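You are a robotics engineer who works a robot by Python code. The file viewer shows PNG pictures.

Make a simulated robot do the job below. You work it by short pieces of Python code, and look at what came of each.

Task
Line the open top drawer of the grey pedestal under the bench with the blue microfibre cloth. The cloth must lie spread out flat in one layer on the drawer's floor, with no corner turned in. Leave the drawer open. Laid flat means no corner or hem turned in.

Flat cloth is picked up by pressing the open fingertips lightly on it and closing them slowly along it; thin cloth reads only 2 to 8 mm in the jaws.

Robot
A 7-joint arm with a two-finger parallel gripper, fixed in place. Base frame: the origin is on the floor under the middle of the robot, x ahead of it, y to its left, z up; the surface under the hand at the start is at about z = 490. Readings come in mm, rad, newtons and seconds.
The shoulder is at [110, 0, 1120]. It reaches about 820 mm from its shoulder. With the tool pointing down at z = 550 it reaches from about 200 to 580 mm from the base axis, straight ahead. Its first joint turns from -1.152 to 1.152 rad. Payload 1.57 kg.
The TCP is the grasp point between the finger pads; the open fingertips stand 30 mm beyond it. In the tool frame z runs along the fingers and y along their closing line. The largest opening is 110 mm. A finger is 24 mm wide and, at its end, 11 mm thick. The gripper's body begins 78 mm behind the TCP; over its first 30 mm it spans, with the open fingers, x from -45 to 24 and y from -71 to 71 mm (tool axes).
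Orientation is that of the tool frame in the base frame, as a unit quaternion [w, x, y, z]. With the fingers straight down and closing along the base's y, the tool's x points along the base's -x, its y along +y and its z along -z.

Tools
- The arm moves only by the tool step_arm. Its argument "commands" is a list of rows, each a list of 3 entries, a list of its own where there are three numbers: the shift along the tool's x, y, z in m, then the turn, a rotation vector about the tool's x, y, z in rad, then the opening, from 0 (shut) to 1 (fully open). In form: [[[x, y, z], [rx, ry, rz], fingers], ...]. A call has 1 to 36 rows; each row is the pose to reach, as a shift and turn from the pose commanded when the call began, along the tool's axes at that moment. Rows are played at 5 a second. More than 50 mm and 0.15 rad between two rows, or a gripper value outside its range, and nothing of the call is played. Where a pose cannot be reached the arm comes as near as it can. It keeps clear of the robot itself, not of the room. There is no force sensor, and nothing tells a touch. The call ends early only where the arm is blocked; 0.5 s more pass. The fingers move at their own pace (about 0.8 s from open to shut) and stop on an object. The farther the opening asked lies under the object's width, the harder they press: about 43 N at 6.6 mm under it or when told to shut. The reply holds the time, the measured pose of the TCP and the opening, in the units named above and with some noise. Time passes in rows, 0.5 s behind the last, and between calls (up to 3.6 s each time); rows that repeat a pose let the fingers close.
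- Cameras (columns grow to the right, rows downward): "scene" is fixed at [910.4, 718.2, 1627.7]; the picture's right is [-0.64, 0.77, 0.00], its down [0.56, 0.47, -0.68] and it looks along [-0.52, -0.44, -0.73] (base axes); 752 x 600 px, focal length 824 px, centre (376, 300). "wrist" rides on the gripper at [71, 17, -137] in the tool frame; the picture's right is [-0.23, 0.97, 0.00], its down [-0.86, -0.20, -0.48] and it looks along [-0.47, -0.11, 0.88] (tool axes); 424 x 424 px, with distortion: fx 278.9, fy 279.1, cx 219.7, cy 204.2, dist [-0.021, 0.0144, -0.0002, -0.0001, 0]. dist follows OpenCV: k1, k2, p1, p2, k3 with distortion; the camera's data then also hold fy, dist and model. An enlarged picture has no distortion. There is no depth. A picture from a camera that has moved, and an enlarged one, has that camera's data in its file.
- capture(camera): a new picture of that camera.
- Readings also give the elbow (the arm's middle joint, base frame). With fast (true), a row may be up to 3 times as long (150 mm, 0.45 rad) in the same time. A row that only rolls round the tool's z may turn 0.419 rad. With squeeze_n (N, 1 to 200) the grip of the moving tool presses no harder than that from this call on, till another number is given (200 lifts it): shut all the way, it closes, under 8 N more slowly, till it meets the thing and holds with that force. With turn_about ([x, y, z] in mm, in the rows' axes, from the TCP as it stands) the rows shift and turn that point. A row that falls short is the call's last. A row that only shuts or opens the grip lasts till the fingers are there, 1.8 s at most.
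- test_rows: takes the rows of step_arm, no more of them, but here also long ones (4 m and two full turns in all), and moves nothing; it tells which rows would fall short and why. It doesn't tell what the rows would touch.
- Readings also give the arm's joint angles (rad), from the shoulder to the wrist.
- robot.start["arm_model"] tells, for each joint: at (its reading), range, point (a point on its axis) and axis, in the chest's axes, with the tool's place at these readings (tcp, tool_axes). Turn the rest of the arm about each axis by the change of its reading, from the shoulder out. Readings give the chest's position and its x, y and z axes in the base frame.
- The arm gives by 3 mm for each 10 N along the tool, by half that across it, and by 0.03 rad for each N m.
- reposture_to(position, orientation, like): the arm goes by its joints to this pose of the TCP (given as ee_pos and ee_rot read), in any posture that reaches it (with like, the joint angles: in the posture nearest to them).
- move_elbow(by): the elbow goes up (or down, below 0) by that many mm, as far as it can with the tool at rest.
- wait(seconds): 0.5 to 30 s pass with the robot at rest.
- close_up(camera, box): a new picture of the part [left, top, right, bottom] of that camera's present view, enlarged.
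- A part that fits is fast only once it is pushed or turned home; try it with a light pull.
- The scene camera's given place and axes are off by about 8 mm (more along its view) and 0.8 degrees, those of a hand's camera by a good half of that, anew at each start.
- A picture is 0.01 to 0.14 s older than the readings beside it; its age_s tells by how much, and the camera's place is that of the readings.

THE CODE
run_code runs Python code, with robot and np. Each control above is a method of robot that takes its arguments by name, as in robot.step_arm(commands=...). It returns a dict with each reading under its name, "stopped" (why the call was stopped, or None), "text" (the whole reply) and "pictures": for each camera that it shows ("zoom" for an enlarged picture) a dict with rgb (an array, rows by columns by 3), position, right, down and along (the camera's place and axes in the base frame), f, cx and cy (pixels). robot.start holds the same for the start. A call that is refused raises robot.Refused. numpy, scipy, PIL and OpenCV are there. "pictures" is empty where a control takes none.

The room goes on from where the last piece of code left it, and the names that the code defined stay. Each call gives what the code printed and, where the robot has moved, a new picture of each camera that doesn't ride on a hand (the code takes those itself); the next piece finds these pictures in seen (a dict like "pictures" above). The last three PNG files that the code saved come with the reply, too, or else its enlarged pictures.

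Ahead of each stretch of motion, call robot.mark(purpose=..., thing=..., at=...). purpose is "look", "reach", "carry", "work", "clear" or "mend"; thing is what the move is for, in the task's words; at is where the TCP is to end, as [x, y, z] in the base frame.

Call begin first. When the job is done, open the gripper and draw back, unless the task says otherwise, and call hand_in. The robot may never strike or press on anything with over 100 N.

Request:
begin()

```text
The code runs in /workdir/runs/start0.
t: 0.0
ee_pos: [265.4, 334.7, 906.6]
ee_rot: [0.0, 0.001, 1.0, 0.0]
opening: 110.2
joint angles: [-0.869, 0.737, 0.494, 2.14, -0.806, 0.457, 2.0]
elbow: [258.6, 197.3, 1353.8]
chest position: [109.1, 0.6, 1120.6]
chest axes: [[1.0, 0.0, 0.0], [0.0, 1.0, 0.0], [0.0, 0.0, 1.0]]
at 0 s; pictures: scene
```

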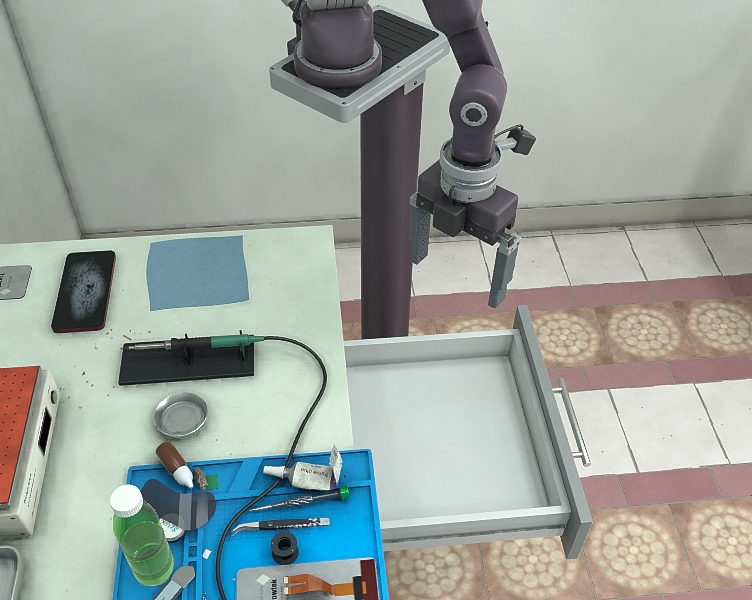

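```python
print({k:v for k,v in robot.start.items() if k not in ('pictures',)})
for k,p in robot.start['pictures'].items():
    print(k,{a:b for a,b in p.items() if a!='rgb'})
from PIL import Image
r=robot.close_up(camera='scene',box=[120,210,280,330]); Image.fromarray(r['pictures']['zoom']['rgb']).save('a.png')
print(r['text'])
r=robot.close_up(camera='scene',box=[320,280,620,580]); Image.fromarray(r['pictures']['zoom']['rgb']).save('b.png')
r=robot.capture(camera='wrist'); Image.fromarray(r['pictures']['wrist']['rgb']).save('c.png')
print({a:b for a,b in r['pictures']['wrist'].items() if a!='rgb'})
```

```text
{'stopped': None, 'text': 't: 0.0\nee_pos: [265.4, 334.7, 906.6]\nee_rot: [0.0, 0.001, 1.0, 0.0]\nopening: 110.2\njoint angles: [-0.869, 0.737, 0.494, 2.14, -0.806, 0.457, 2.0]\nelbow: [258.6, 197.3, 1353.8]\nchest position: [109.1, 0.6, 1120.6]\nchest axes: [[1.0, 0.0, 0.0], [0.0, 1.0, 0.0], [0.0, 0.0, 1.0]]', 't': 0.0, 'ee_pos': [265.4, 334.7, 906.6], 'ee_rot': [0.0, 0.001, 1.0, 0.0], 'opening': 110.2, 'joint angles': [-0.869, 0.737, 0.494, 2.14, -0.806, 0.457, 2.0], 'elbow': [258.6, 197.3, 1353.8], 'chest position': [109.1, 0.6, 1120.6], 'chest axes': [[1.0, 0.0, 0.0], [0.0, 1.0, 0.0], [0.0, 0.0, 1.0]], 'arm_model': {'at': [-0.86917, 0.7367, 0.49393, 2.13908, -0.80582, 0.45728, 2.00015], 'range': [[-1.11701, 1.11701], [-1.46608, 2.05949], [-2.56563, 2.56563], [0.03491, 2.56563], [-2.86234, 2.86234], [-2.00713, 2.00713], [-3.00197, 3.00197]], 'point': [[0.0, 0.0, -114.0], [0.0, 0.0, 0.0], [43.8, 51.8, 74.8], [147.5, 194.3, 233.2], [143.9, 248.9, 171.5], [155.6, 334.7, 22.9], [155.6, 334.7, -41.1]], 'axis': [[0.0, 0.0, -1.0], [-0.7637, 0.6455, 0.0], [0.4337, 0.5131, 0.7407], [-0.8991, 0.3002, 0.3185], [-0.1837, 0.4015, -0.8972], [-0.9093, -0.4162, -0.0001], [0.0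, 0.0001, -1.0]], 'slides': [False, False, False, False, False, False, False], 'tcp': [155.6, 334.7, -214.1], 'tool_axes': [[-1.0, 0.0, 0.0], [0.0, 1.0, 0.0001], [0.0, 0.0001, -1.0]]}}
scene {'position': array([ 910.4,  718.2, 1627.7]), 'right': array([-0.6427,  0.7661,  0.    ]), 'down': array([ 0.5595,  0.4694, -0.6831]), 'along': array([-0.5233, -0.439 , -0.7303]), 'f': 824.2, 'cx': 376.0, 'cy': 300.0, 'age_s': 0.112}
wrist {'position': array([ 194.6,  351.4, 1042.6]), 'right': array([ 0.2286,  0.9735, -0.0014]), 'down': array([ 0.8551, -0.2002,  0.4782]), 'along': array([ 0.4653, -0.1106, -0.8783]), 'f': 278.9, 'cx': 219.7, 'cy': 204.2, 'fy': 279.1, 'dist': array([-0.021 ,  0.0144, -0.0002, -0.0001,  0.    ]), 'model': 'radial', 'age_s': 0.102}
4.70 times; it has an f, cx and cy of its own
{'position': array([ 194.6,  351.4, 1042.6]), 'right': array([ 0.2286,  0.9735, -0.0014]), 'down': array([ 0.8551, -0.2002,  0.4782]), 'along': array([ 0.4653, -0.1106, -0.8783]), 'f': 278.9, 'cx': 219.7, 'cy': 204.2, 'fy': 279.1, 'dist': array([-0.021 ,  0.0144, -0.0002, -0.0001,  0.    ]), 'model': 'radial', 'age_s': 0.102}
at 0 s; pictures: a.png, b.png, c.png
```

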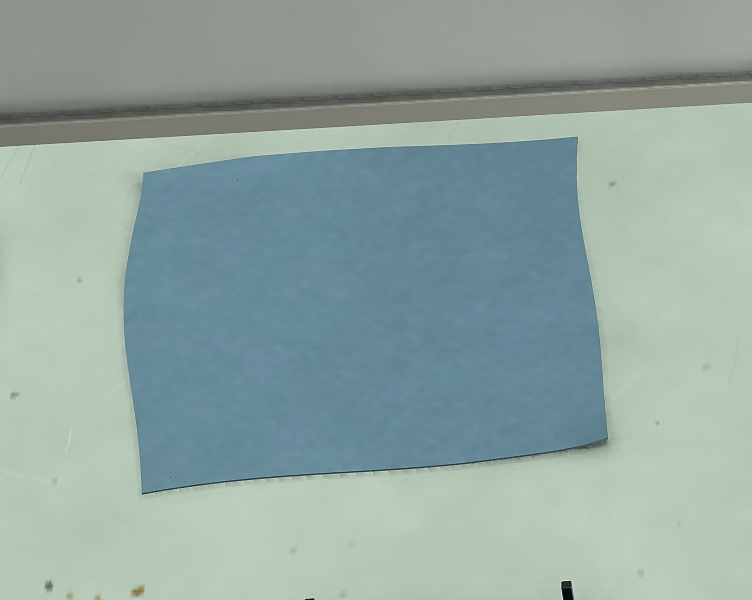

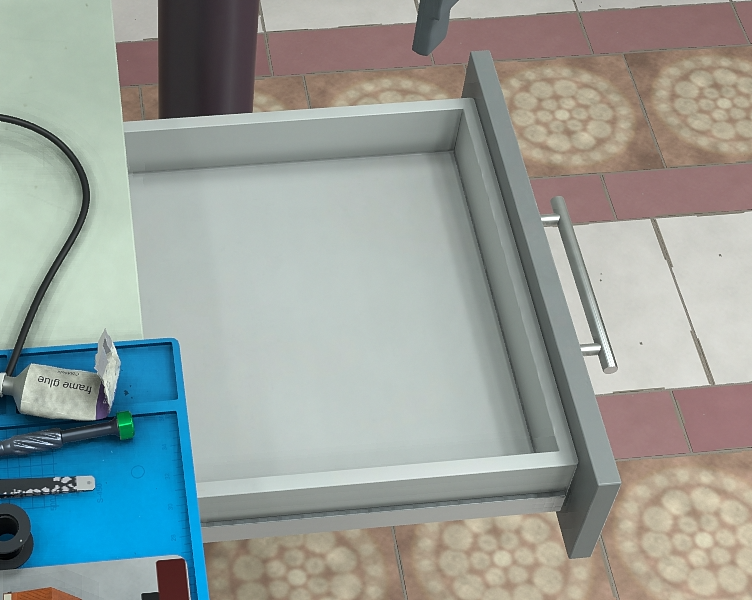

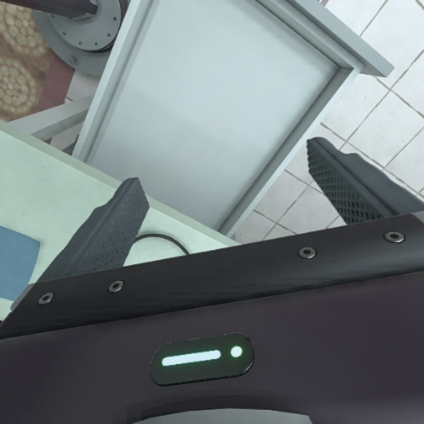

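```python
import cv2
W0=r['pictures']['wrist']
S0=robot.capture(camera='scene')['pictures']['scene']
def ray(p,u,v):
    if 'dist' in p and p.get('dist') is not None:
        K=np.array([[p['f'],0,p['cx']],[0,p.get('fy',p['f']),p['cy']],[0,0,1.]])
        x,y=cv2.undistortPoints(np.array([[[u,v]]],float),K,np.array(p['dist'],float))[0,0]
    else:
        x=(u-p['cx'])/p['f']; y=(v-p['cy'])/p.get('fy',p['f'])
    d=np.array(p['along'])+x*np.array(p['right'])+y*np.array(p['down'])
    return np.array(p['position'],float),d/np.linalg.norm(d)
def onz(p,u,v,z):
    o,d=ray(p,u,v); return o+d*(z-o[2])/d[2]
def tri(*obs):
    A=np.zeros((3,3));b=np.zeros(3);rs=[]
    for p,u,v in obs:
        o,d=ray(p,u,v); M=np.eye(3)-np.outer(d,d);A+=M;b+=M@o;rs.append((o,M))
    X=np.linalg.solve(A,b)
    return X,[round(float(np.linalg.norm(M@(X-o))),1) for o,M in rs]
def proj(p,X):
    q=np.array(X,float)-p['position']; z=q@p['along']
    x=q@p['right']/z;y=q@p['down']/z
    if 'dist' in p:
        k=p['dist'];r2=x*x+y*y;s=1+k[0]*r2+k[1]*r2*r2;x*=s;y*=s
    return np.array([p['cx']+p['f']*x,p['cy']+p.get('fy',p['f'])*y])
np.set_printoptions(precision=1,suppress=True)
def zoom(cam,box,name):
    z=robot.close_up(camera=cam,box=box)['pictures']['zoom']; Image.fromarray(z['rgb']).save(name); return z
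Z1=zoom('wrist',[212,0,424,212],'a.png')
Z2=zoom('wrist',[0,90,212,302],'b.png')
Z3=zoom('wrist',[130,130,300,300],'c.png')
for z in (Z1,Z2,Z3): print(z['rgb'].shape,{a:b for a,b in z.items() if a!='rgb'})
```

```text
(424, 424, 3) {'position': array([ 194.6,  351.4, 1042.6]), 'right': array([ 0.2,  1. , -0. ]), 'down': array([ 0.9, -0.2,  0.5]), 'along': array([ 0.5, -0.1, -0.9]), 'f': 553.5, 'cx': 15.3, 'cy': 408.1, 'age_s': 0.102}
(424, 424, 3) {'position': array([ 194.6,  351.4, 1042.6]), 'right': array([ 0.2,  1. , -0. ]), 'down': array([ 0.9, -0.2,  0.5]), 'along': array([ 0.5, -0.1, -0.9]), 'f': 553.5, 'cx': 439.2, 'cy': 228.2, 'age_s': 0.102}
(424, 424, 3) {'position': array([ 194.6,  351.4, 1042.6]), 'right': array([ 0.2,  1. , -0. ]), 'down': array([ 0.9, -0.2,  0.5]), 'along': array([ 0.5, -0.1, -0.9]), 'f': 692.8, 'cx': 223.5, 'cy': 184.9, 'age_s': 0.102}
at 0 s; pictures: a.png, b.png, c.png
```

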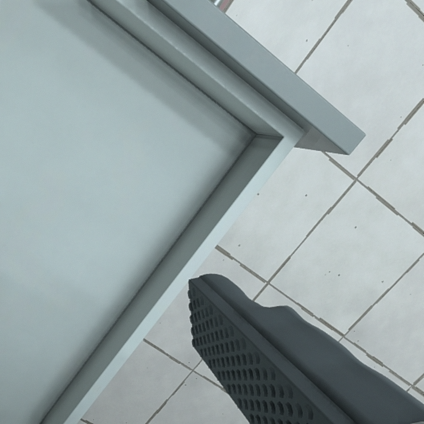

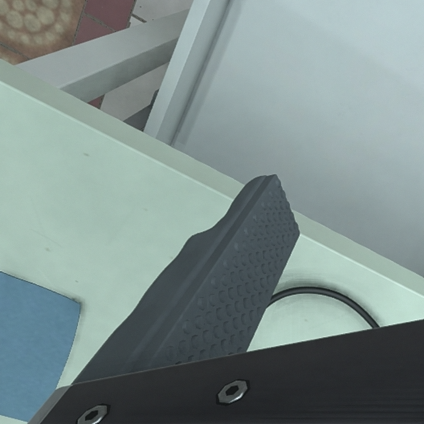

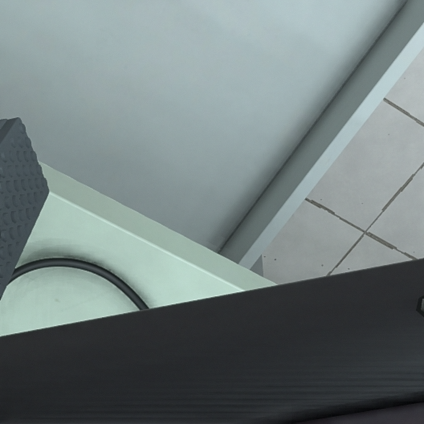

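```python
SA=zoom('scene',[120,210,280,330],'x1.png'); SB=zoom('scene',[320,280,620,580],'x2.png')
SC=zoom('scene',[500,470,620,570],'a.png')
SD=zoom('scene',[460,290,580,390],'b.png')
Z4=zoom('wrist',[310,35,400,125],'c.png')
print('cloth corner',tri((SA,578,137),(Z2,81,303)))
print('front panel top outer far',tri((SB,621,484),(Z1,365,134)))
print('front panel top inner far',tri((SB,600,485),(Z1,349,154)))
print('box inner top far',tri((SB,558,452),(Z1,283,137)))
print('box outer top far',tri((SB,577,463),(Z1,306,131)))
print(onz(SB,455,150,490),onz(Z1,255,135,490))
```

```text
cloth corner (array([352.5,  31.3, 776.7]), [50.2, 50.2])
front panel top outer far (array([278.5, 596.5, 573.7]), [9.7, 9.7])
front panel top inner far (array([289.6, 585.5, 574.3]), [9.2, 9.2])
box inner top far (array([270.3, 546.2, 547.9]), [10.3, 10.3])
box outer top far (array([270.1, 562.2, 550.9]), [11.0, 11.0])
[ 45.2 302.4 490. ] [265.2 554.5 490. ]
at 0 s; pictures: a.png, b.png, c.png
```

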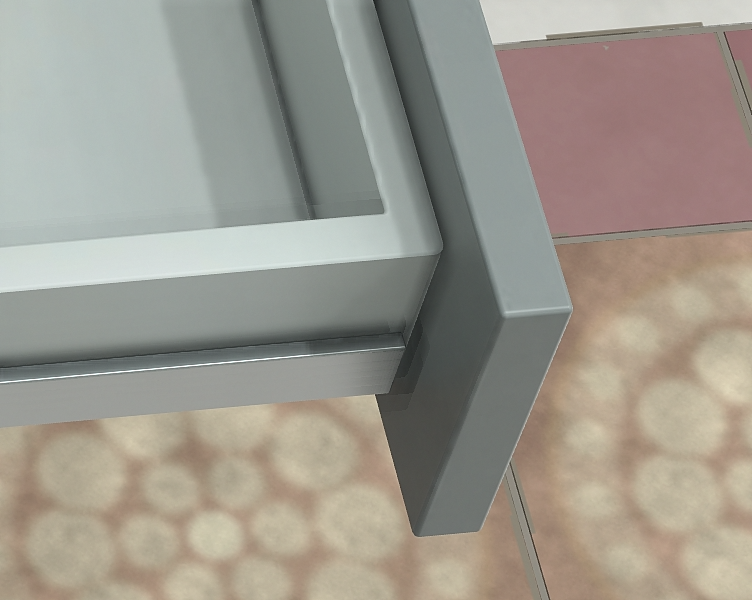

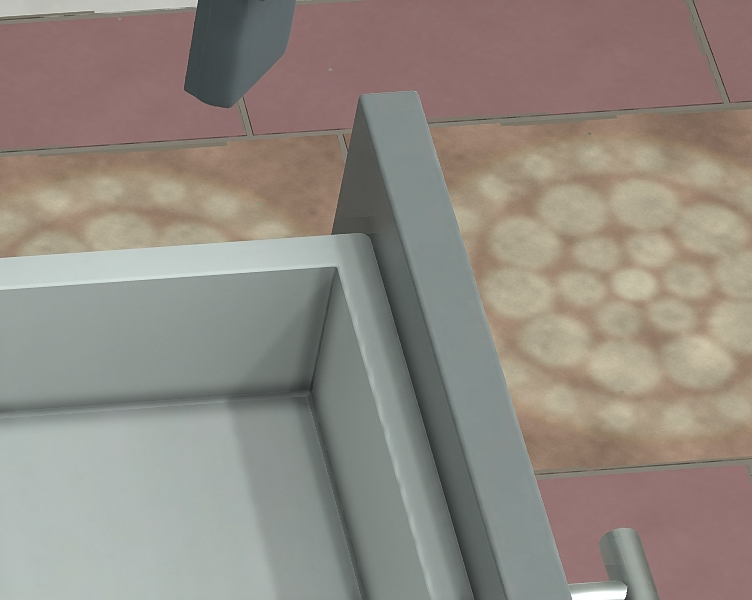

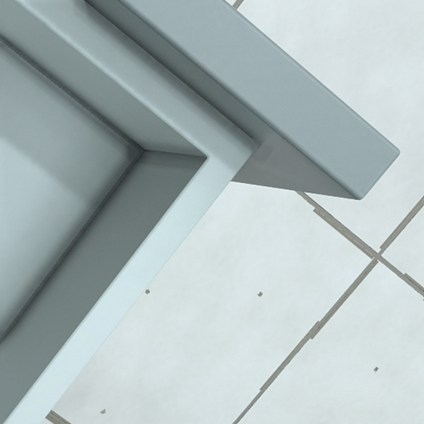

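```python
print('cloth corner',tri((SA,607,438),(Z2,81,303)))
print('panel top outer far',tri((SC,571,311),(Z4,400,152)))
print('panel top inner far',tri((SC,504,316),(Z4,360,199)))
print('box inner top far',tri((SC,384,213),(Z4,207,157)))
for z in (740,760,780):
    print(z,[onz(SA,u,v,z) for u,v in [(144,173),(578,137),(607,438),(142,493)]], onz(Z2,81,303,z))
    print('  bench',[onz(S0,u,v,z) for u,v in [(0,245),(333,226),(352,450)]], onz(Z2,0,60,z),onz(Z2,424,290,z))
print('floor',onz(SD,310,394,490),onz(Z4,143,150,490))
for z in (540,550,560):
    print(z,onz(SD,337,266,z),onz(SC,384,213,z),onz(Z4,207,157,z))
print(proj(S0,[265.4,334.7+55,906.6-30]),proj(S0,[265.4,334.7-55,906.6-30]))
```

```text
cloth corner (array([376.4,  22. , 704.2]), [7.2, 7.2])
panel top outer far (array([278.9, 596.5, 574.8]), [9.7, 9.7])
panel top inner far (array([290.2, 585.1, 574.3]), [9.4, 9.4])
box inner top far (array([270.1, 546.2, 549. ]), [10.2, 10.2])
740 [array([ 408.4, -166.8,  740. ]), array([302.4, -68.2, 740. ]), array([393.6,  40.3, 740. ]), array([502.6, -53.2, 740. ])] [355.8  65.6 740. ]
  bench [array([ 563.7, -344.7,  740. ]), array([193.8,  26.7, 740. ]), array([492.1, 327.8, 740. ])] [201.7 108.1 740. ] [398.  292.8 740. ]
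760 [array([ 419.7, -146.8,  760. ]), array([316.1, -50.5, 760. ]), array([405.3,  55.6, 760. ]), array([511.8, -35.8, 760. ])] [345.1  84.5 760. ]
  bench [array([ 571.5, -320.7,  760. ]), array([210. ,  42.3, 760. ]), array([501.5, 336.6, 760. ])] [201.2 124.2 760. ] [384.6 296.7 760. ]
780 [array([ 431. , -126.9,  780. ]), array([329.8, -32.8, 780. ]), array([416.9,  70.9, 780. ]), array([520.9, -18.4, 780. ])] [334.5 103.4 780. ]
  bench [array([ 579.3, -296.8,  780. ]), array([226.1,  57.9, 780. ]), array([510.9, 345.4, 780. ])] [200.8 140.2 780. ] [371.1 300.6 780. ]
floor [ 47.  302.5 490. ] [264.5 555.5 490. ]
540 [ 39.9 300.1 540. ] [272.3 537.4 540. ] [265.5 558.6 540. ]
550 [ 47.9 304.  550. ] [278.2 539.  550. ] [264.1 554.5 550. ]
560 [ 56.  307.8 560. ] [284.1 540.7 560. ] [262.7 550.4 560. ]
[506.3 298.4] [436.1 259. ]
at 0 s; pictures: none, as the robot has not moved
```

```python
SF=zoom('scene',[400,185,545,315],'a.png')
def draw(p,pts,name,col=(255,0,0)):
    im=p['rgb'].copy()
    for X in pts:
        u,v=proj(p,X); cv2.circle(im,(int(round(u)),int(round(v))),2,col,-1)
    Image.fromarray(im).save(name)
tips=[[265.4+a,334.7+s*b,876.6] for s in(1,-1) for a in (-12,12) for b in (55,66)]
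draw(SF,tips,'a.png')
print([proj(SF,t) for t in tips])
draw(S0,[[0,0,z] for z in range(0,1100,50)],'b.png')
WF=zoom('wrist',[0,0,424,424],'x.png')
im=WF['rgb'].copy(); im=cv2.resize(im,None,fx=2,fy=2,interpolation=cv2.INTER_CUBIC)
for t in tips+[[0,0,0]]:
    u,v=proj(WF,t)*2; cv2.circle(im,(int(u),int(v)),2,(255,0,0),-1)
Image.fromarray(im).save('c.png')
```

```text
[array([556.7, 498.8]), array([590.7, 517.7]), array([507.1, 548.3]), array([541.2, 567.7]), array([233.3, 319.2]), array([202.5, 302.1]), array([182.1, 364.3]), array([151.2, 346.9])]
at 0 s; pictures: b.png, x.png, c.png
```

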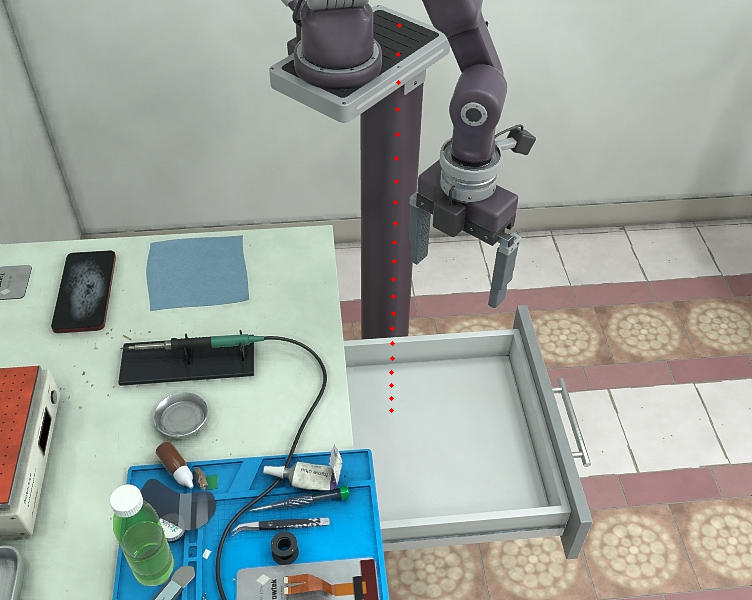

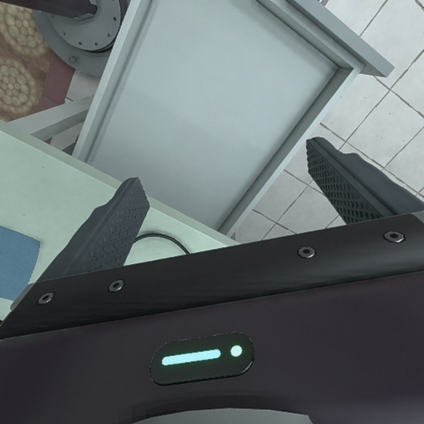

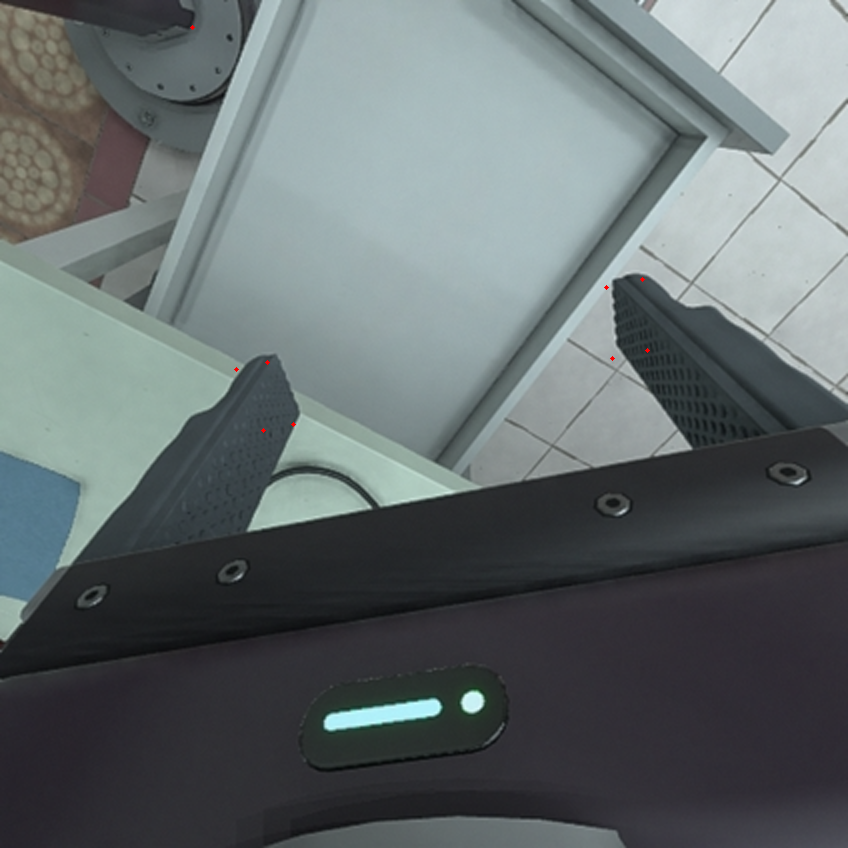

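```python
draw(SF,tips,'a.png')
WL=zoom('wrist',[100,160,170,230],'b.png')
WR=zoom('wrist',[285,120,355,190],'c.png')
a=WL['rgb'].copy();b=WR['rgb'].copy()
for im,p in((a,WL),(b,WR)):
    for t in tips:
        u,v=proj(p,t); cv2.circle(im,(int(u),int(v)),2,(255,0,0),-1)
Image.fromarray(np.hstack([a,b])).save('b.png')
draw(SF,tips,'a.png')
print([proj(WL,t) for t in tips[4:]],[proj(WR,t) for t in tips[:4]])
```

```text
[array([202.8, 130.7]), array([107.6, 151.9]), array([280.9, 317.8]), array([190.8, 336.6])] [array([112.6, 143.9]), array([223.1, 119.3]), array([132.3, 357.2]), array([236. , 335.5])]
at 0 s; pictures: c.png, b.png, a.png
```

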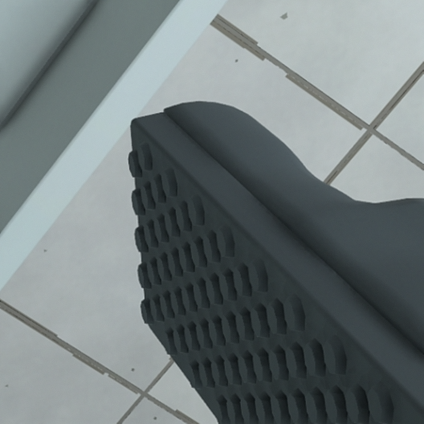

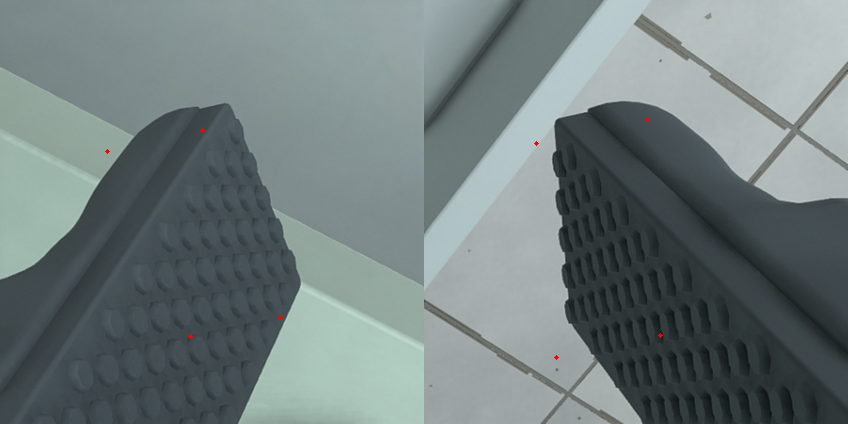

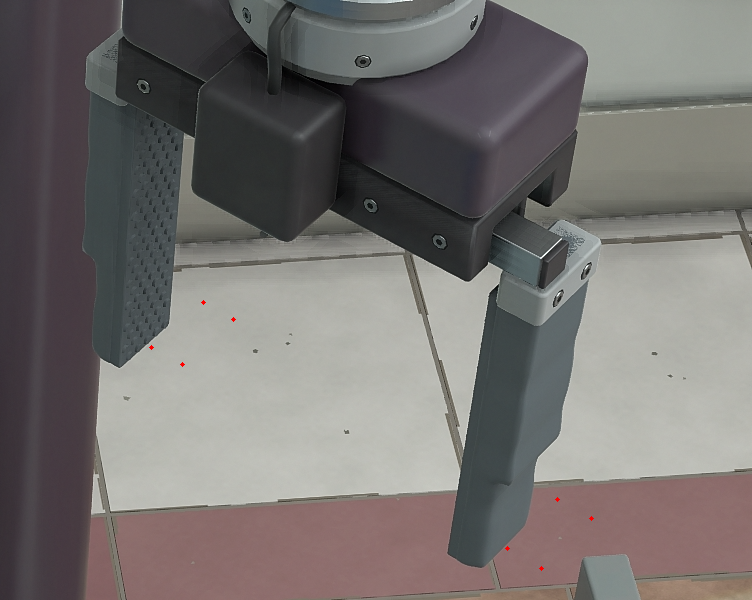

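```python
from scipy.optimize import least_squares
from scipy.spatial.transform import Rotation as Rot
def corr(p,c):
    R=np.array([p['right'],p['down'],p['along']],float).T
    U,_,Vt=np.linalg.svd(R);R=U@Vt
    R2=R@Rot.from_rotvec(c[3:6]).as_matrix()
    q=dict(p);q['position']=np.array(p['position'])+R@c[:3];q['right'],q['down'],q['along']=R2.T;return q
def is_scene(p): return p['position'][2]>1600
CS=np.zeros(6);CW=np.zeros(6)
def C(p): return corr(p,CS if is_scene(p) else CW)
T=lambda a,b:[265.4+a,334.7+b,876.6]
known=[(SF,119,367,T(11.5,-55.5),1.),(SF,168,324,T(-11.5,-55.5),1.),(SF,447,553,T(11.5,55.5),1.),
(WL,228,103,T(-11.5,-55.5),1.),(WL,301,283,T(11.5,-55.5),1.),(WR,132,120,T(-11.5,55.5),1.),(WR,147,322,T(11.5,55.5),1.)]
pts={'cl_c':[(SA,607,438),(Z2,81,303)],'pan_o':[(SC,571,311),(Z4,400,152)],'pan_i':[(SC,504,316),(Z4,360,199)],
'box_i':[(SC,384,213),(Z4,207,157)],'box_i2':[(SD,337,266)],'fl_1':[(Z4,143,150)],'fl_2':[(SD,310,394)],
'cl_a':[(SA,144,173)],'cl_b':[(SA,578,137)],'cl_d':[(SA,142,493)]}
def cons(P):
    return [(P['pan_o'][2]-P['pan_i'][2])/.5,(P['box_i'][2]-P['box_i2'][2])/.5,*((P['fl_1']-P['box_i'])[:2]/.7),*((P['fl_2']-P['box_i2'])[:2]/.7),(P['fl_1'][2]-P['fl_2'][2])/.5,(P['fl_1'][2]-490)/5,
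            *[(P[k][2]-P['cl_c'][2]+2)/1 for k in('cl_a','cl_b','cl_d')]]
def BA(extra=lambda P:[]):
    global CS,CW
    names=list(pts)
    x0=[np.zeros(12)]
    for n in names:
        o=pts[n]
        x0.append(tri(*o)[0] if len(o)>1 else onz(*o[0],700 if n.startswith('cl') else 520))
    x0=np.concatenate(x0)
    def res(x):
        cs=x[:6]*[1,1,1,.001,.001,.001];cw=x[6:12]*[1,1,1,.001,.001,.001];r=list(x[:6]/[6,6,10,10,10,10])+list(x[6:12]/[3,3,5,6,6,6])
        P={n:x[12+3*i:15+3*i] for i,n in enumerate(names)}
        def e(p,u,v,X,s):
            q=corr(p,cs if is_scene(p) else cw);d=(np.array(X)-q['position'])@q['along']
            return list((proj(q,X)-[u,v])*d/p['f']/s)
        for p,u,v,X,s in known: r+=e(p,u,v,X,s)
        for n in names:
            for p,u,v in pts[n]: r+=e(p,u,v,P[n],1.)
        return np.array(r+list(cons(P))+list(extra(P)))
    s=least_squares(res,x0);x=s.x
    CS=x[:6]*[1,1,1,.001,.001,.001];CW=x[6:12]*[1,1,1,.001,.001,.001]
    sd=np.sqrt(np.diag(np.linalg.pinv(s.jac.T@s.jac)))
    P={n:x[12+3*i:15+3*i] for i,n in enumerate(names)}
    print('cost',s.cost,'cs',x[:6],'cw',x[6:12],'maxres',np.abs(s.fun[12:]).max())
    for i,n in enumerate(names):print(n,P[n],sd[12+3*i:15+3*i])
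    return P
P=BA()
zb=P['cl_a'][2]-2
print('bench',[onz(C(S0),u,v,zb) for u,v in [(0,245),(333,226),(352,450)]])
```

```text
cost 2.6305147260484287 cs [ 4.  -1.7  2.7 -0.2 12.7  2.7] cw [-1.7  3.4 -3.3 -0.8 -2.  -1.8] maxres 0.3236756190710064
cl_c [368.9  41.5 723.1] [1.6 2.7 3.1]
pan_o [274.8 603.6 575.1] [2.  2.2 3.3]
pan_i [286.2 591.9 575.1] [2.  2.1 3.2]
box_i [265.7 553.  549.7] [2.  2.  3.4]
box_i2 [ 32.8 319.9 549.7] [3.1 2.2 3.4]
fl_1 [265.7 553.  491.3] [2.1 2.1 3.7]
fl_2 [ 32.9 319.8 491.4] [3.1 2.2 3.7]
cl_a [ 381.1 -170.2  721.1] [2.7 4.7 3.2]
cl_b [273.6 -69.7 721.1] [2.5 4.  3.2]
cl_d [478.  -55.8 721.1] [2.4 3.8 3.2]
bench [array([ 537.1, -353. ,  719.1]), array([161.6,  25.8, 719.1]), array([469.4, 330. , 719.1])]
at 0 s; pictures: none, as the robot has not moved
```

```python
def Rdown(yaw_y,tilt=0.):
    # tool y points along azimuth yaw_y (deg); tilt (deg) about tool x
    a=np.radians(yaw_y);y=np.array([np.cos(a),np.sin(a),0]);z=np.array([0,0,-1.]);x=np.cross(y,z)
    return Rot.from_matrix(np.array([x,y,z]).T)*Rot.from_rotvec([np.radians(tilt),0,0])
cmd={'p':np.array([265.6,334.7,906.0]),'R':Rdown(90),'o':110.}
def rows_of(poses,base=None):
    b=base or cmd;out=[]
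    for p,R,o in poses:
        out.append([list(map(float,b['R'].inv().apply(np.array(p)-b['p'])/1000)),list(map(float,(b['R'].inv()*R).as_rotvec())),float(np.clip(o/110.,0,1))])
    return out
def seg(a,b,n,ease=True):
    out=[];rv=(a[1].inv()*b[1]).as_rotvec()
    for i in range(1,n+1):
        s=i/n
        if ease: s=.5-.5*np.cos(np.pi*s)
        out.append((np.array(a[0])+(np.array(b[0])-np.array(a[0]))*s,a[1]*Rot.from_rotvec(rv*s),a[2]+(b[2]-a[2])*s))
    return out
cur=lambda:(cmd['p'].copy(),cmd['R'],cmd['o'])
def play(poses,**k):
    global last
    r=robot.step_arm(commands=rows_of(poses),**k);last=r
    if r['stopped'] is None:
        cmd['p'],cmd['R'],cmd['o']=np.array(poses[-1][0],float),poses[-1][1],poses[-1][2]
    print('stopped',r['stopped'],'cmd',cmd['p'],'meas',r['ee_pos'],'open',r['opening'],'rot',r['ee_rot'],'q',r['joint angles'],'elbow',r['elbow'])
    return r
e1=np.array([.7071,.7071,0]);e2=np.array([-.7071,.7071,0]);ez=np.array([0,0,1.])
D=lambda a,b,z:a*e1+b*e2+z*ez
Rg=Rdown(48.2);Rd=Rdown(45)
tp=[([399,-35,850],Rg,48),([399,-35,750],Rg,48),([399,-35,900],Rg,0),(D(340,60,900),Rd,0),(D(340,60,630),Rd,0),(D(460,60,520),Rd,0),(D(460,60,700),Rd,0)]
print(robot.test_rows(commands=rows_of(tp))['text'])
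```

```text
would fall short: row 4, 5 (row 4: joint 1, 4 at its end (1 is at the shoulder); short by 106.0 mm and 0.017 rad; another posture of the arm reaches the last pose)
at 0 s; pictures: scene
```

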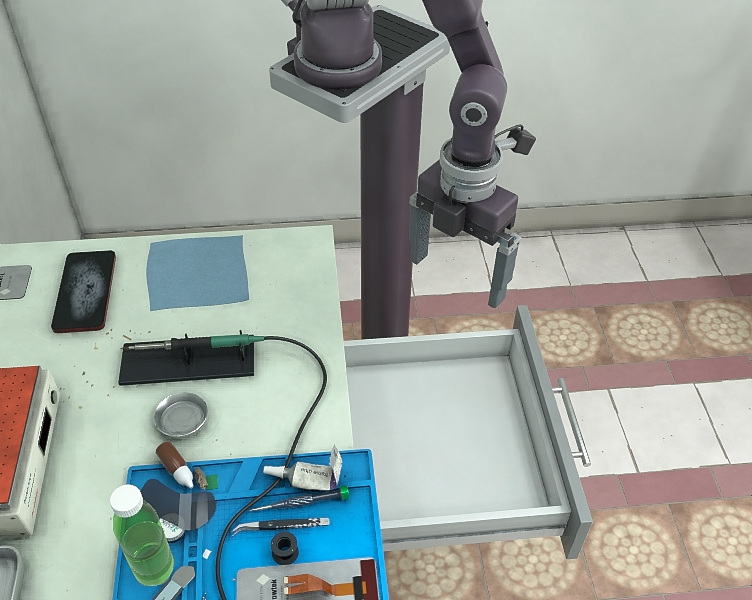

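```python
pre=[([399,-35,850],Rg,48),([399,-35,750],Rg,48),([399,-35,880],Rg,0)]
for a0 in (340,370,400):
    tp=pre+[(D(400,-60,880),Rd,0),(D(400,50,820),Rd,0),(D(a0,55,680),Rd,0),(D(a0,55,610),Rd,0),(D(a0+110,55,520),Rd,0),(D(a0+110,55,750),Rd,0)]
    print(a0,robot.test_rows(commands=rows_of(tp))['text'])
print(robot.start['arm_model']['range'])
```

```text
340 would fall short: row 5, 6, 7, 8, 9 (row 5: joint 1, 7 at its end (1 is at the shoulder); short by 39.0 mm and 0.017 rad; another posture of the arm reaches the last pose)
370 would fall short: row 5, 6, 7, 8 (row 5: joint 1, 7 at its end (1 is at the shoulder); short by 39.0 mm and 0.017 rad; another posture of the arm reaches the last pose)
400 would fall short: row 5, 6, 7, 8 (row 5: joint 1, 7 at its end (1 is at the shoulder); short by 39.0 mm and 0.017 rad; another posture of the arm reaches the last pose)
[[-1.11701, 1.11701], [-1.46608, 2.05949], [-2.56563, 2.56563], [0.03491, 2.56563], [-2.86234, 2.86234], [-2.00713, 2.00713], [-3.00197, 3.00197]]
at 0 s; pictures: scene
```

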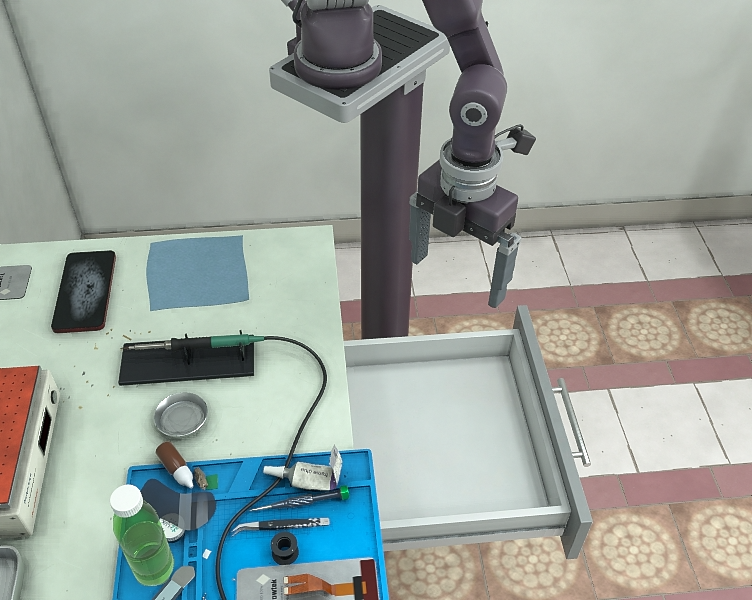

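```python
Rg=Rdown(138.5);Rd=Rdown(135)
tp=[([350,-39,840],Rg,48),([350,-39,750],Rg,48),([350,-39,880],Rg,0),(D(330,-120,880),Rd,0),(D(410,0,830),Rd,0),(D(414,15,700),Rd,0),(D(414,15,610),Rd,0),(D(414,125,518),Rd,0),(D(414,125,700),Rd,0),(D(414,60,850),Rd,0)]
print(robot.test_rows(commands=rows_of(tp))['text'])
```

```text
every row is in reach
at 0 s; pictures: scene
```

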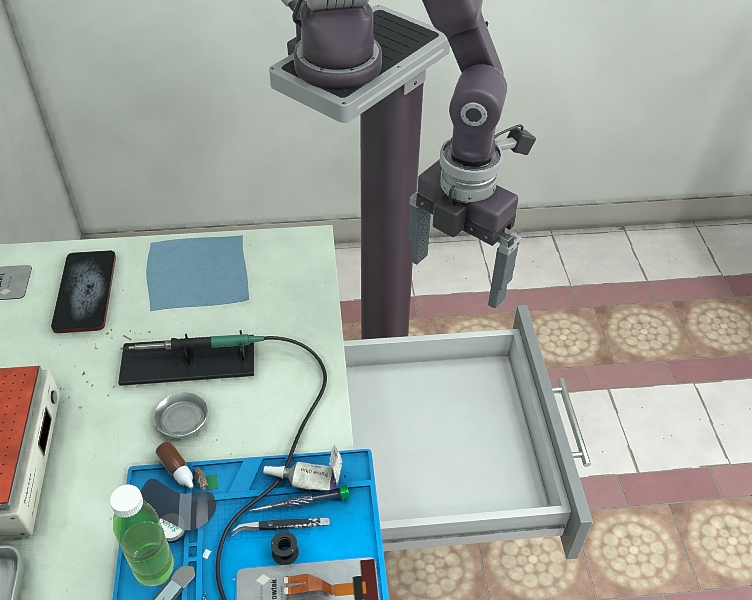

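```python
def bez(ctrl,Ra,Rb,oa,ob,n):
    ctrl=[np.array(c,float) for c in ctrl];out=[];rv=(Ra.inv()*Rb).as_rotvec()
    for i in range(1,n+1):
        s=.5-.5*np.cos(np.pi*i/n);q=ctrl
        while len(q)>1:q=[a+(b-a)*s for a,b in zip(q[:-1],q[1:])]
        out.append((q[0],Ra*Rot.from_rotvec(rv*s),oa+(ob-oa)*s))
    return out
path=bez([cmd['p'],[350,170,880],[352,-30,860],[350,-39,820]],cmd['R'],Rg,110,48,18)
t=robot.test_rows(commands=rows_of(path))['text'];print(t)
if 'every row' in t:
    robot.mark(purpose='reach',thing='blue microfibre cloth',at=[350,-39,750])
    r=play(path)
    W1=robot.capture(camera='wrist')['pictures']['wrist']
    W1z=zoom('wrist',[0,0,424,424],'x.png')
    Image.fromarray(cv2.resize(W1['rgb'],None,fx=2,fy=2,interpolation=cv2.INTER_CUBIC)).save('a.png')
    S1=zoom('scene',[120,130,320,330],'b.png')
```

```text
every row is in reach
stopped None cmd [350. -39. 820.] meas [350.2, -40.1, 821.4] open 52.1 rot [0.002, -0.41, 0.912, 0.001] q [-0.075, 0.946, -0.066, 2.545, -0.166, -0.354, -0.651] elbow [397.0, 21.7, 1294.0]
at 5 s; pictures: scene, x.png, a.png, b.png
```

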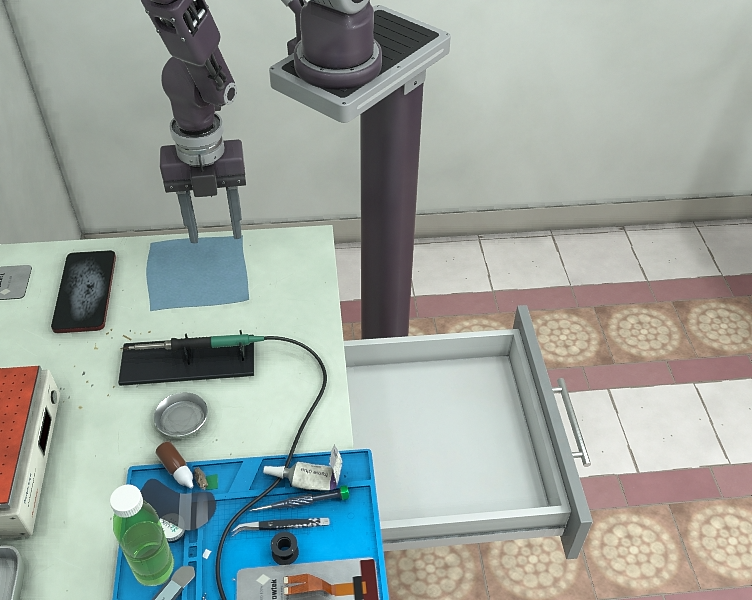

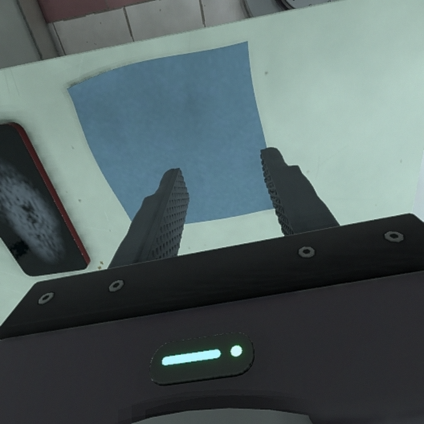

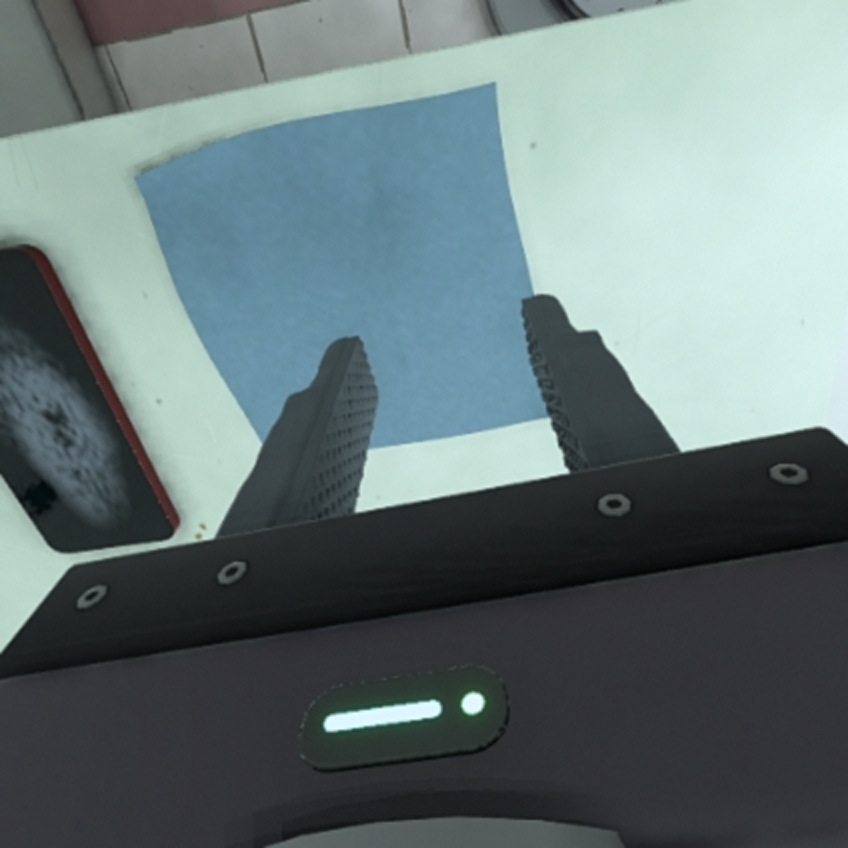

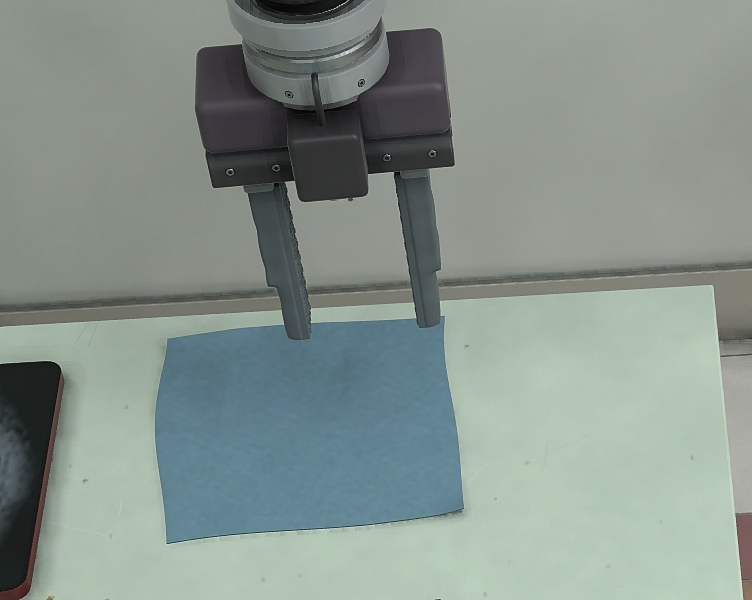

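```python
A=zoom('wrist',[50,60,130,140],'x.png');B=zoom('wrist',[215,20,295,100],'x.png');E=zoom('wrist',[50,180,150,280],'x.png')
Image.fromarray(np.hstack([A['rgb'],B['rgb'],E['rgb']])).save('a.png')
F=zoom('scene',[170,210,260,270],'b.png')
rr=robot.capture(camera='scene');print(rr.get('ee_pos'),rr.get('opening'),rr['text'])
print(W1['position'])
```

```text
None None taken
[290.  -82.8 956.8]
at 5 s; pictures: x.png, a.png, b.png
```

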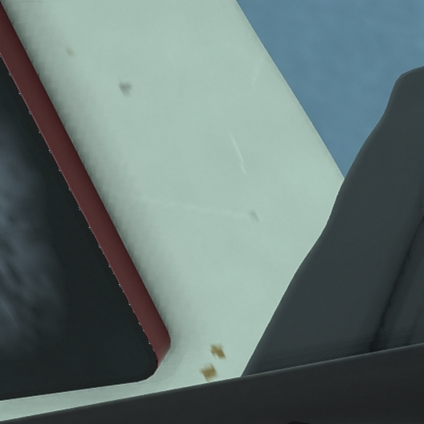

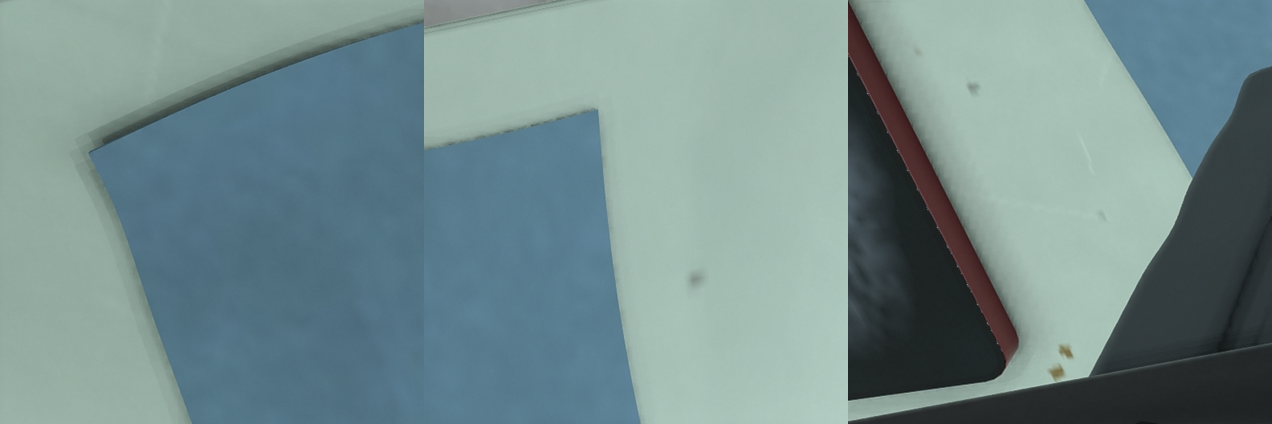

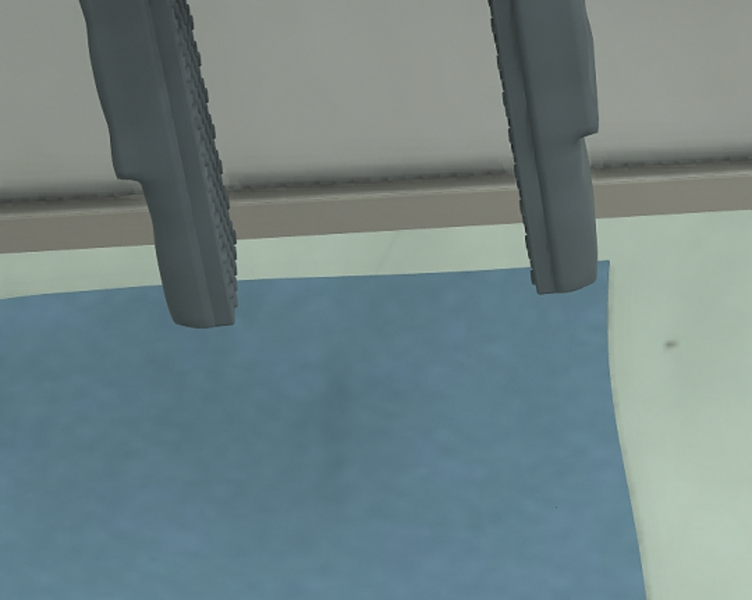

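```python
# tool pose at this picture from the wrist camera's given place
Rw=np.array([W0['right'],W0['down'],W0['along']]).T
Rt0=Rdown(90).as_matrix(); Rtc=Rt0.T@Rw; ptc=Rt0.T@(W0['position']-np.array([265.4,334.7,906.6]))
def toolpose(p):
    R=np.array([p['right'],p['down'],p['along']]).T@Rtc.T
    return p['position']-R@ptc,R
tp1,tR1=toolpose(W1);print(tp1,ptc,np.degrees(np.arctan2(tR1[1,1],tR1[0,1])),tR1[:,2]*100)
pts['cl_a'].append((A,89,152));pts['cl_b'].append((B,174,109))
pts['cl_s1']=[(SA,612,184),(B,272,280)]
pts['cl_s2']=[(SA,14,396),(E,125,88)]
pts['cl_s3']=[(SA,55,481),(E,254,216)]
pts['f_l']=[(F,234,323)];pts['f_r']=[(F,538,293)]
def cons(P):
    fl=tR1.T@(P['f_l']-tp1);fr=tR1.T@(P['f_r']-tp1)
    return [(P['pan_o'][2]-P['pan_i'][2])/.5,(P['box_i'][2]-P['box_i2'][2])/.5,*((P['fl_1']-P['box_i'])[:2]/.7),*((P['fl_2']-P['box_i2'])[:2]/.7),(P['fl_1'][2]-P['fl_2'][2])/.5,(P['fl_1'][2]-490)/5,
            (P['cl_d'][2]-P['cl_b'][2])/1,(P['cl_s1'][2]-P['cl_s2'][2])/.3,(P['cl_s1'][2]-P['cl_s3'][2])/.3,
            (fl[0]+11.5),(fr[0]+11.5),fl[2]-30,fr[2]-30,(fl[1]+fr[1])/1.5]
P=BA()
print(tR1.T@(P['f_l']-tp1),tR1.T@(P['f_r']-tp1))
```

```text
[349.6 -40.3 821. ] [  70.8   16.7 -136. ] 138.34838844215855 [   0.1    0.5 -100. ]
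cost 2.949540130065293 cs [ 4.7 -1.9 -0.2 -0.5 11.7  2.8] cw [-1.7  3.4 -3.5 -1.  -2.1 -2.4] maxres 0.33065863200147033
cl_c [369.4  40.7 722.7] [1.3 1.9 2.3]
pan_o [274.9 604.2 574. ] [1.8 1.8 2.7]
pan_i [286.3 592.4 574. ] [1.7 1.8 2.7]
box_i [265.7 553.3 548.7] [1.8 1.7 2.9]
box_i2 [ 32.5 319.6 548.7] [2.9 2.  3. ]
fl_1 [265.7 553.3 490.2] [1.9 1.8 3.3]
fl_2 [ 32.6 319.5 490.2] [3.  2.  3.3]
cl_a [ 383.6 -168.3  724. ] [1.  1.3 2. ]
cl_b [274.2 -70.6 721.1] [1. 1. 2.]
cl_d [479.  -56.7 721.1] [1.6 2.3 2.3]
cl_s1 [283.  -45.1 720.4] [0.9 1.  1.3]
cl_s2 [ 477.2 -122.3  720.4] [1.1 1.1 1.4]
cl_s3 [493.  -82.6 720.4] [1.1 1.1 1.3]
f_l [377.2 -49.3 791. ] [0.9 0.9 0.9]
f_r [337.1 -13.6 791.1] [0.9 0.9 0.9]
[-11.5 -26.6  30. ] [-11.6  27.1  30.1]
at 5 s; pictures: none, as the robot has not moved
```

```python
def outline(p,z):
    im=p['rgb'].astype(int);m=((im[...,2]-im[...,0])>25)&(im[...,2]>im[...,1]+5)
    m=cv2.morphologyEx(m.astype(np.uint8),cv2.MORPH_OPEN,np.ones((3,3),np.uint8))
    c=max(cv2.findContours(m,cv2.RETR_EXTERNAL,cv2.CHAIN_APPROX_NONE)[0],key=cv2.contourArea)[:,0]
    q=C(p);return np.array([onz(q,u,v,z) for u,v in c])
O=outline(SA,721.5)
L=(O-np.array([350,-39,721.5]))@Rg.as_matrix()
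print(L.min(0),L.max(0), 'area',cv2.contourArea(L[:,:2].astype(np.float32)))
for x in range(-70,71,20):
    s=L[np.abs(L[:,0]-x)<1.5];print(x,s[:,1].min().round(1),s[:,1].max().round(1))
for y in range(-100,41,20):
    s=L[np.abs(L[:,1]-y)<1.5];print('y',y,s[:,0].min().round(1),s[:,0].max().round(1))
```

```text
[ -74.8 -116.6   -0. ] [80.4 37.9  0. ] area 22403.51145237068
-70 -108.4 37.8
-50 -109.8 37.6
-30 -112.3 37.7
-10 -115.1 37.1
10 -116.3 35.8
30 -116.2 34.4
50 -114.4 33.7
70 -112.0 35.0
y -100 -71.9 78.7
y -80 -71.2 80.2
y -60 -72.0 79.8
y -40 -73.3 78.7
y -20 -74.5 77.0
y 0 -74.7 75.0
y 20 -74.0 74.0
Traceback (most recent call last):
  File "code14", line 13, in <module>
    s=L[np.abs(L[:,1]-y)<1.5];print('y',y,s[:,0].min().round(1),s[:,0].max().round(1))
                                          ~~~~~~~~~~^^
ValueError: zero-size array to reduction operation minimum which has no identity
at 5 s; pictures: none, as the robot has not moved
```

```python
G=np.array([350,-39,748.5])+Rg.apply([2,-4,0])
robot.mark(purpose='reach',thing='blue microfibre cloth',at=list(map(float,G)))
path=seg(cur(),(G,Rg,48),9)
r=play(path)
def look(box,n1='a.png',n2='b.png'):
    global Wl,Sl
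    Wl=robot.close_up(camera='wrist',box=[60,0,380,320])['pictures']['zoom']
    Image.fromarray(cv2.resize(Wl['rgb'],None,fx=1.8,fy=1.8,interpolation=cv2.INTER_CUBIC)).save(n1)
    Sl=zoom('scene',box,n2)
look([130,200,280,320])
```

```text
stopped None cmd [351.7 -43.1 748.5] meas [351.7, -43.1, 751.5] open 48.2 rot [0.002, -0.41, 0.912, 0.002] q [-0.066, 1.203, -0.07, 2.423, -0.147, -0.489, -0.672] elbow [431.8, 19.7, 1214.6]
at 7 s; pictures: scene, a.png, b.png
```

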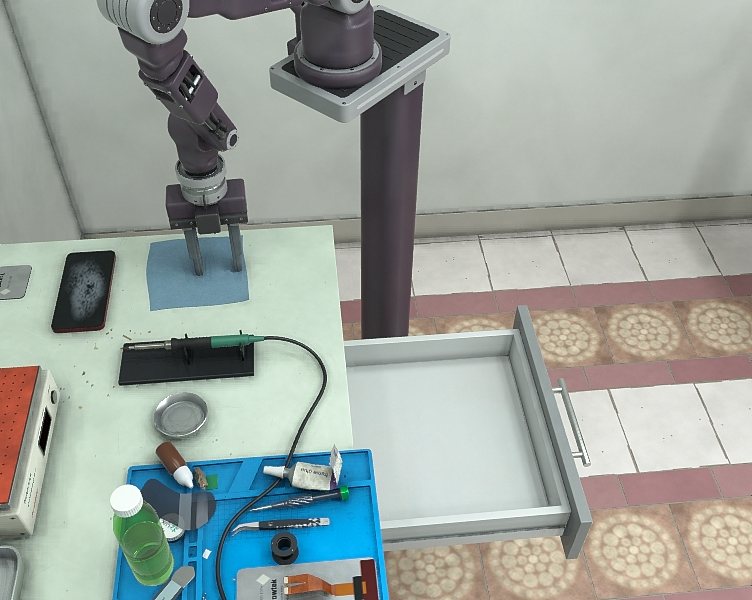

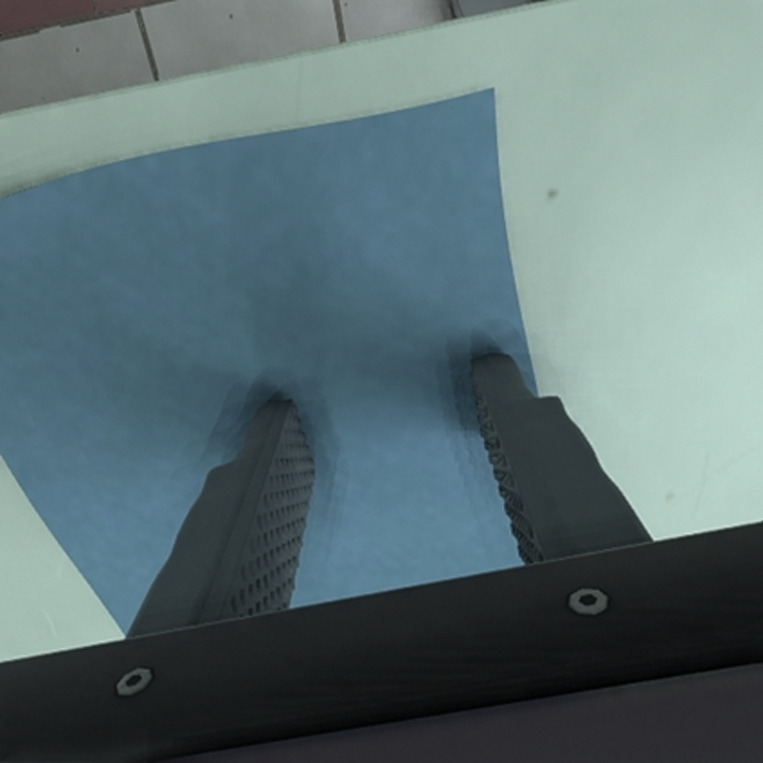

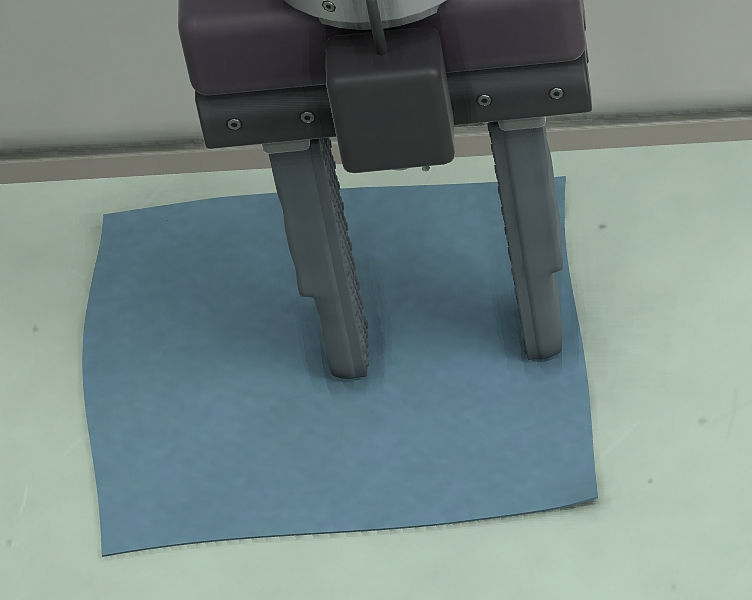

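```python
robot.mark(purpose='reach',thing='blue microfibre cloth',at=list(map(float,G)))
path=[(G,Rg,o) for o in (43,38,33,28,23,18,13,8,0,0)]
r=play(path)
look([130,200,280,320])
```

```text
stopped None cmd [351.7 -43.1 748.5] meas [351.4, -43.2, 751.4] open 1.8 rot [0.0, -0.41, 0.912, 0.002] q [-0.063, 1.201, -0.07, 2.421, -0.152, -0.482, -0.674] elbow [430.4, 18.9, 1217.1]
at 9 s; pictures: scene, a.png, b.png
```

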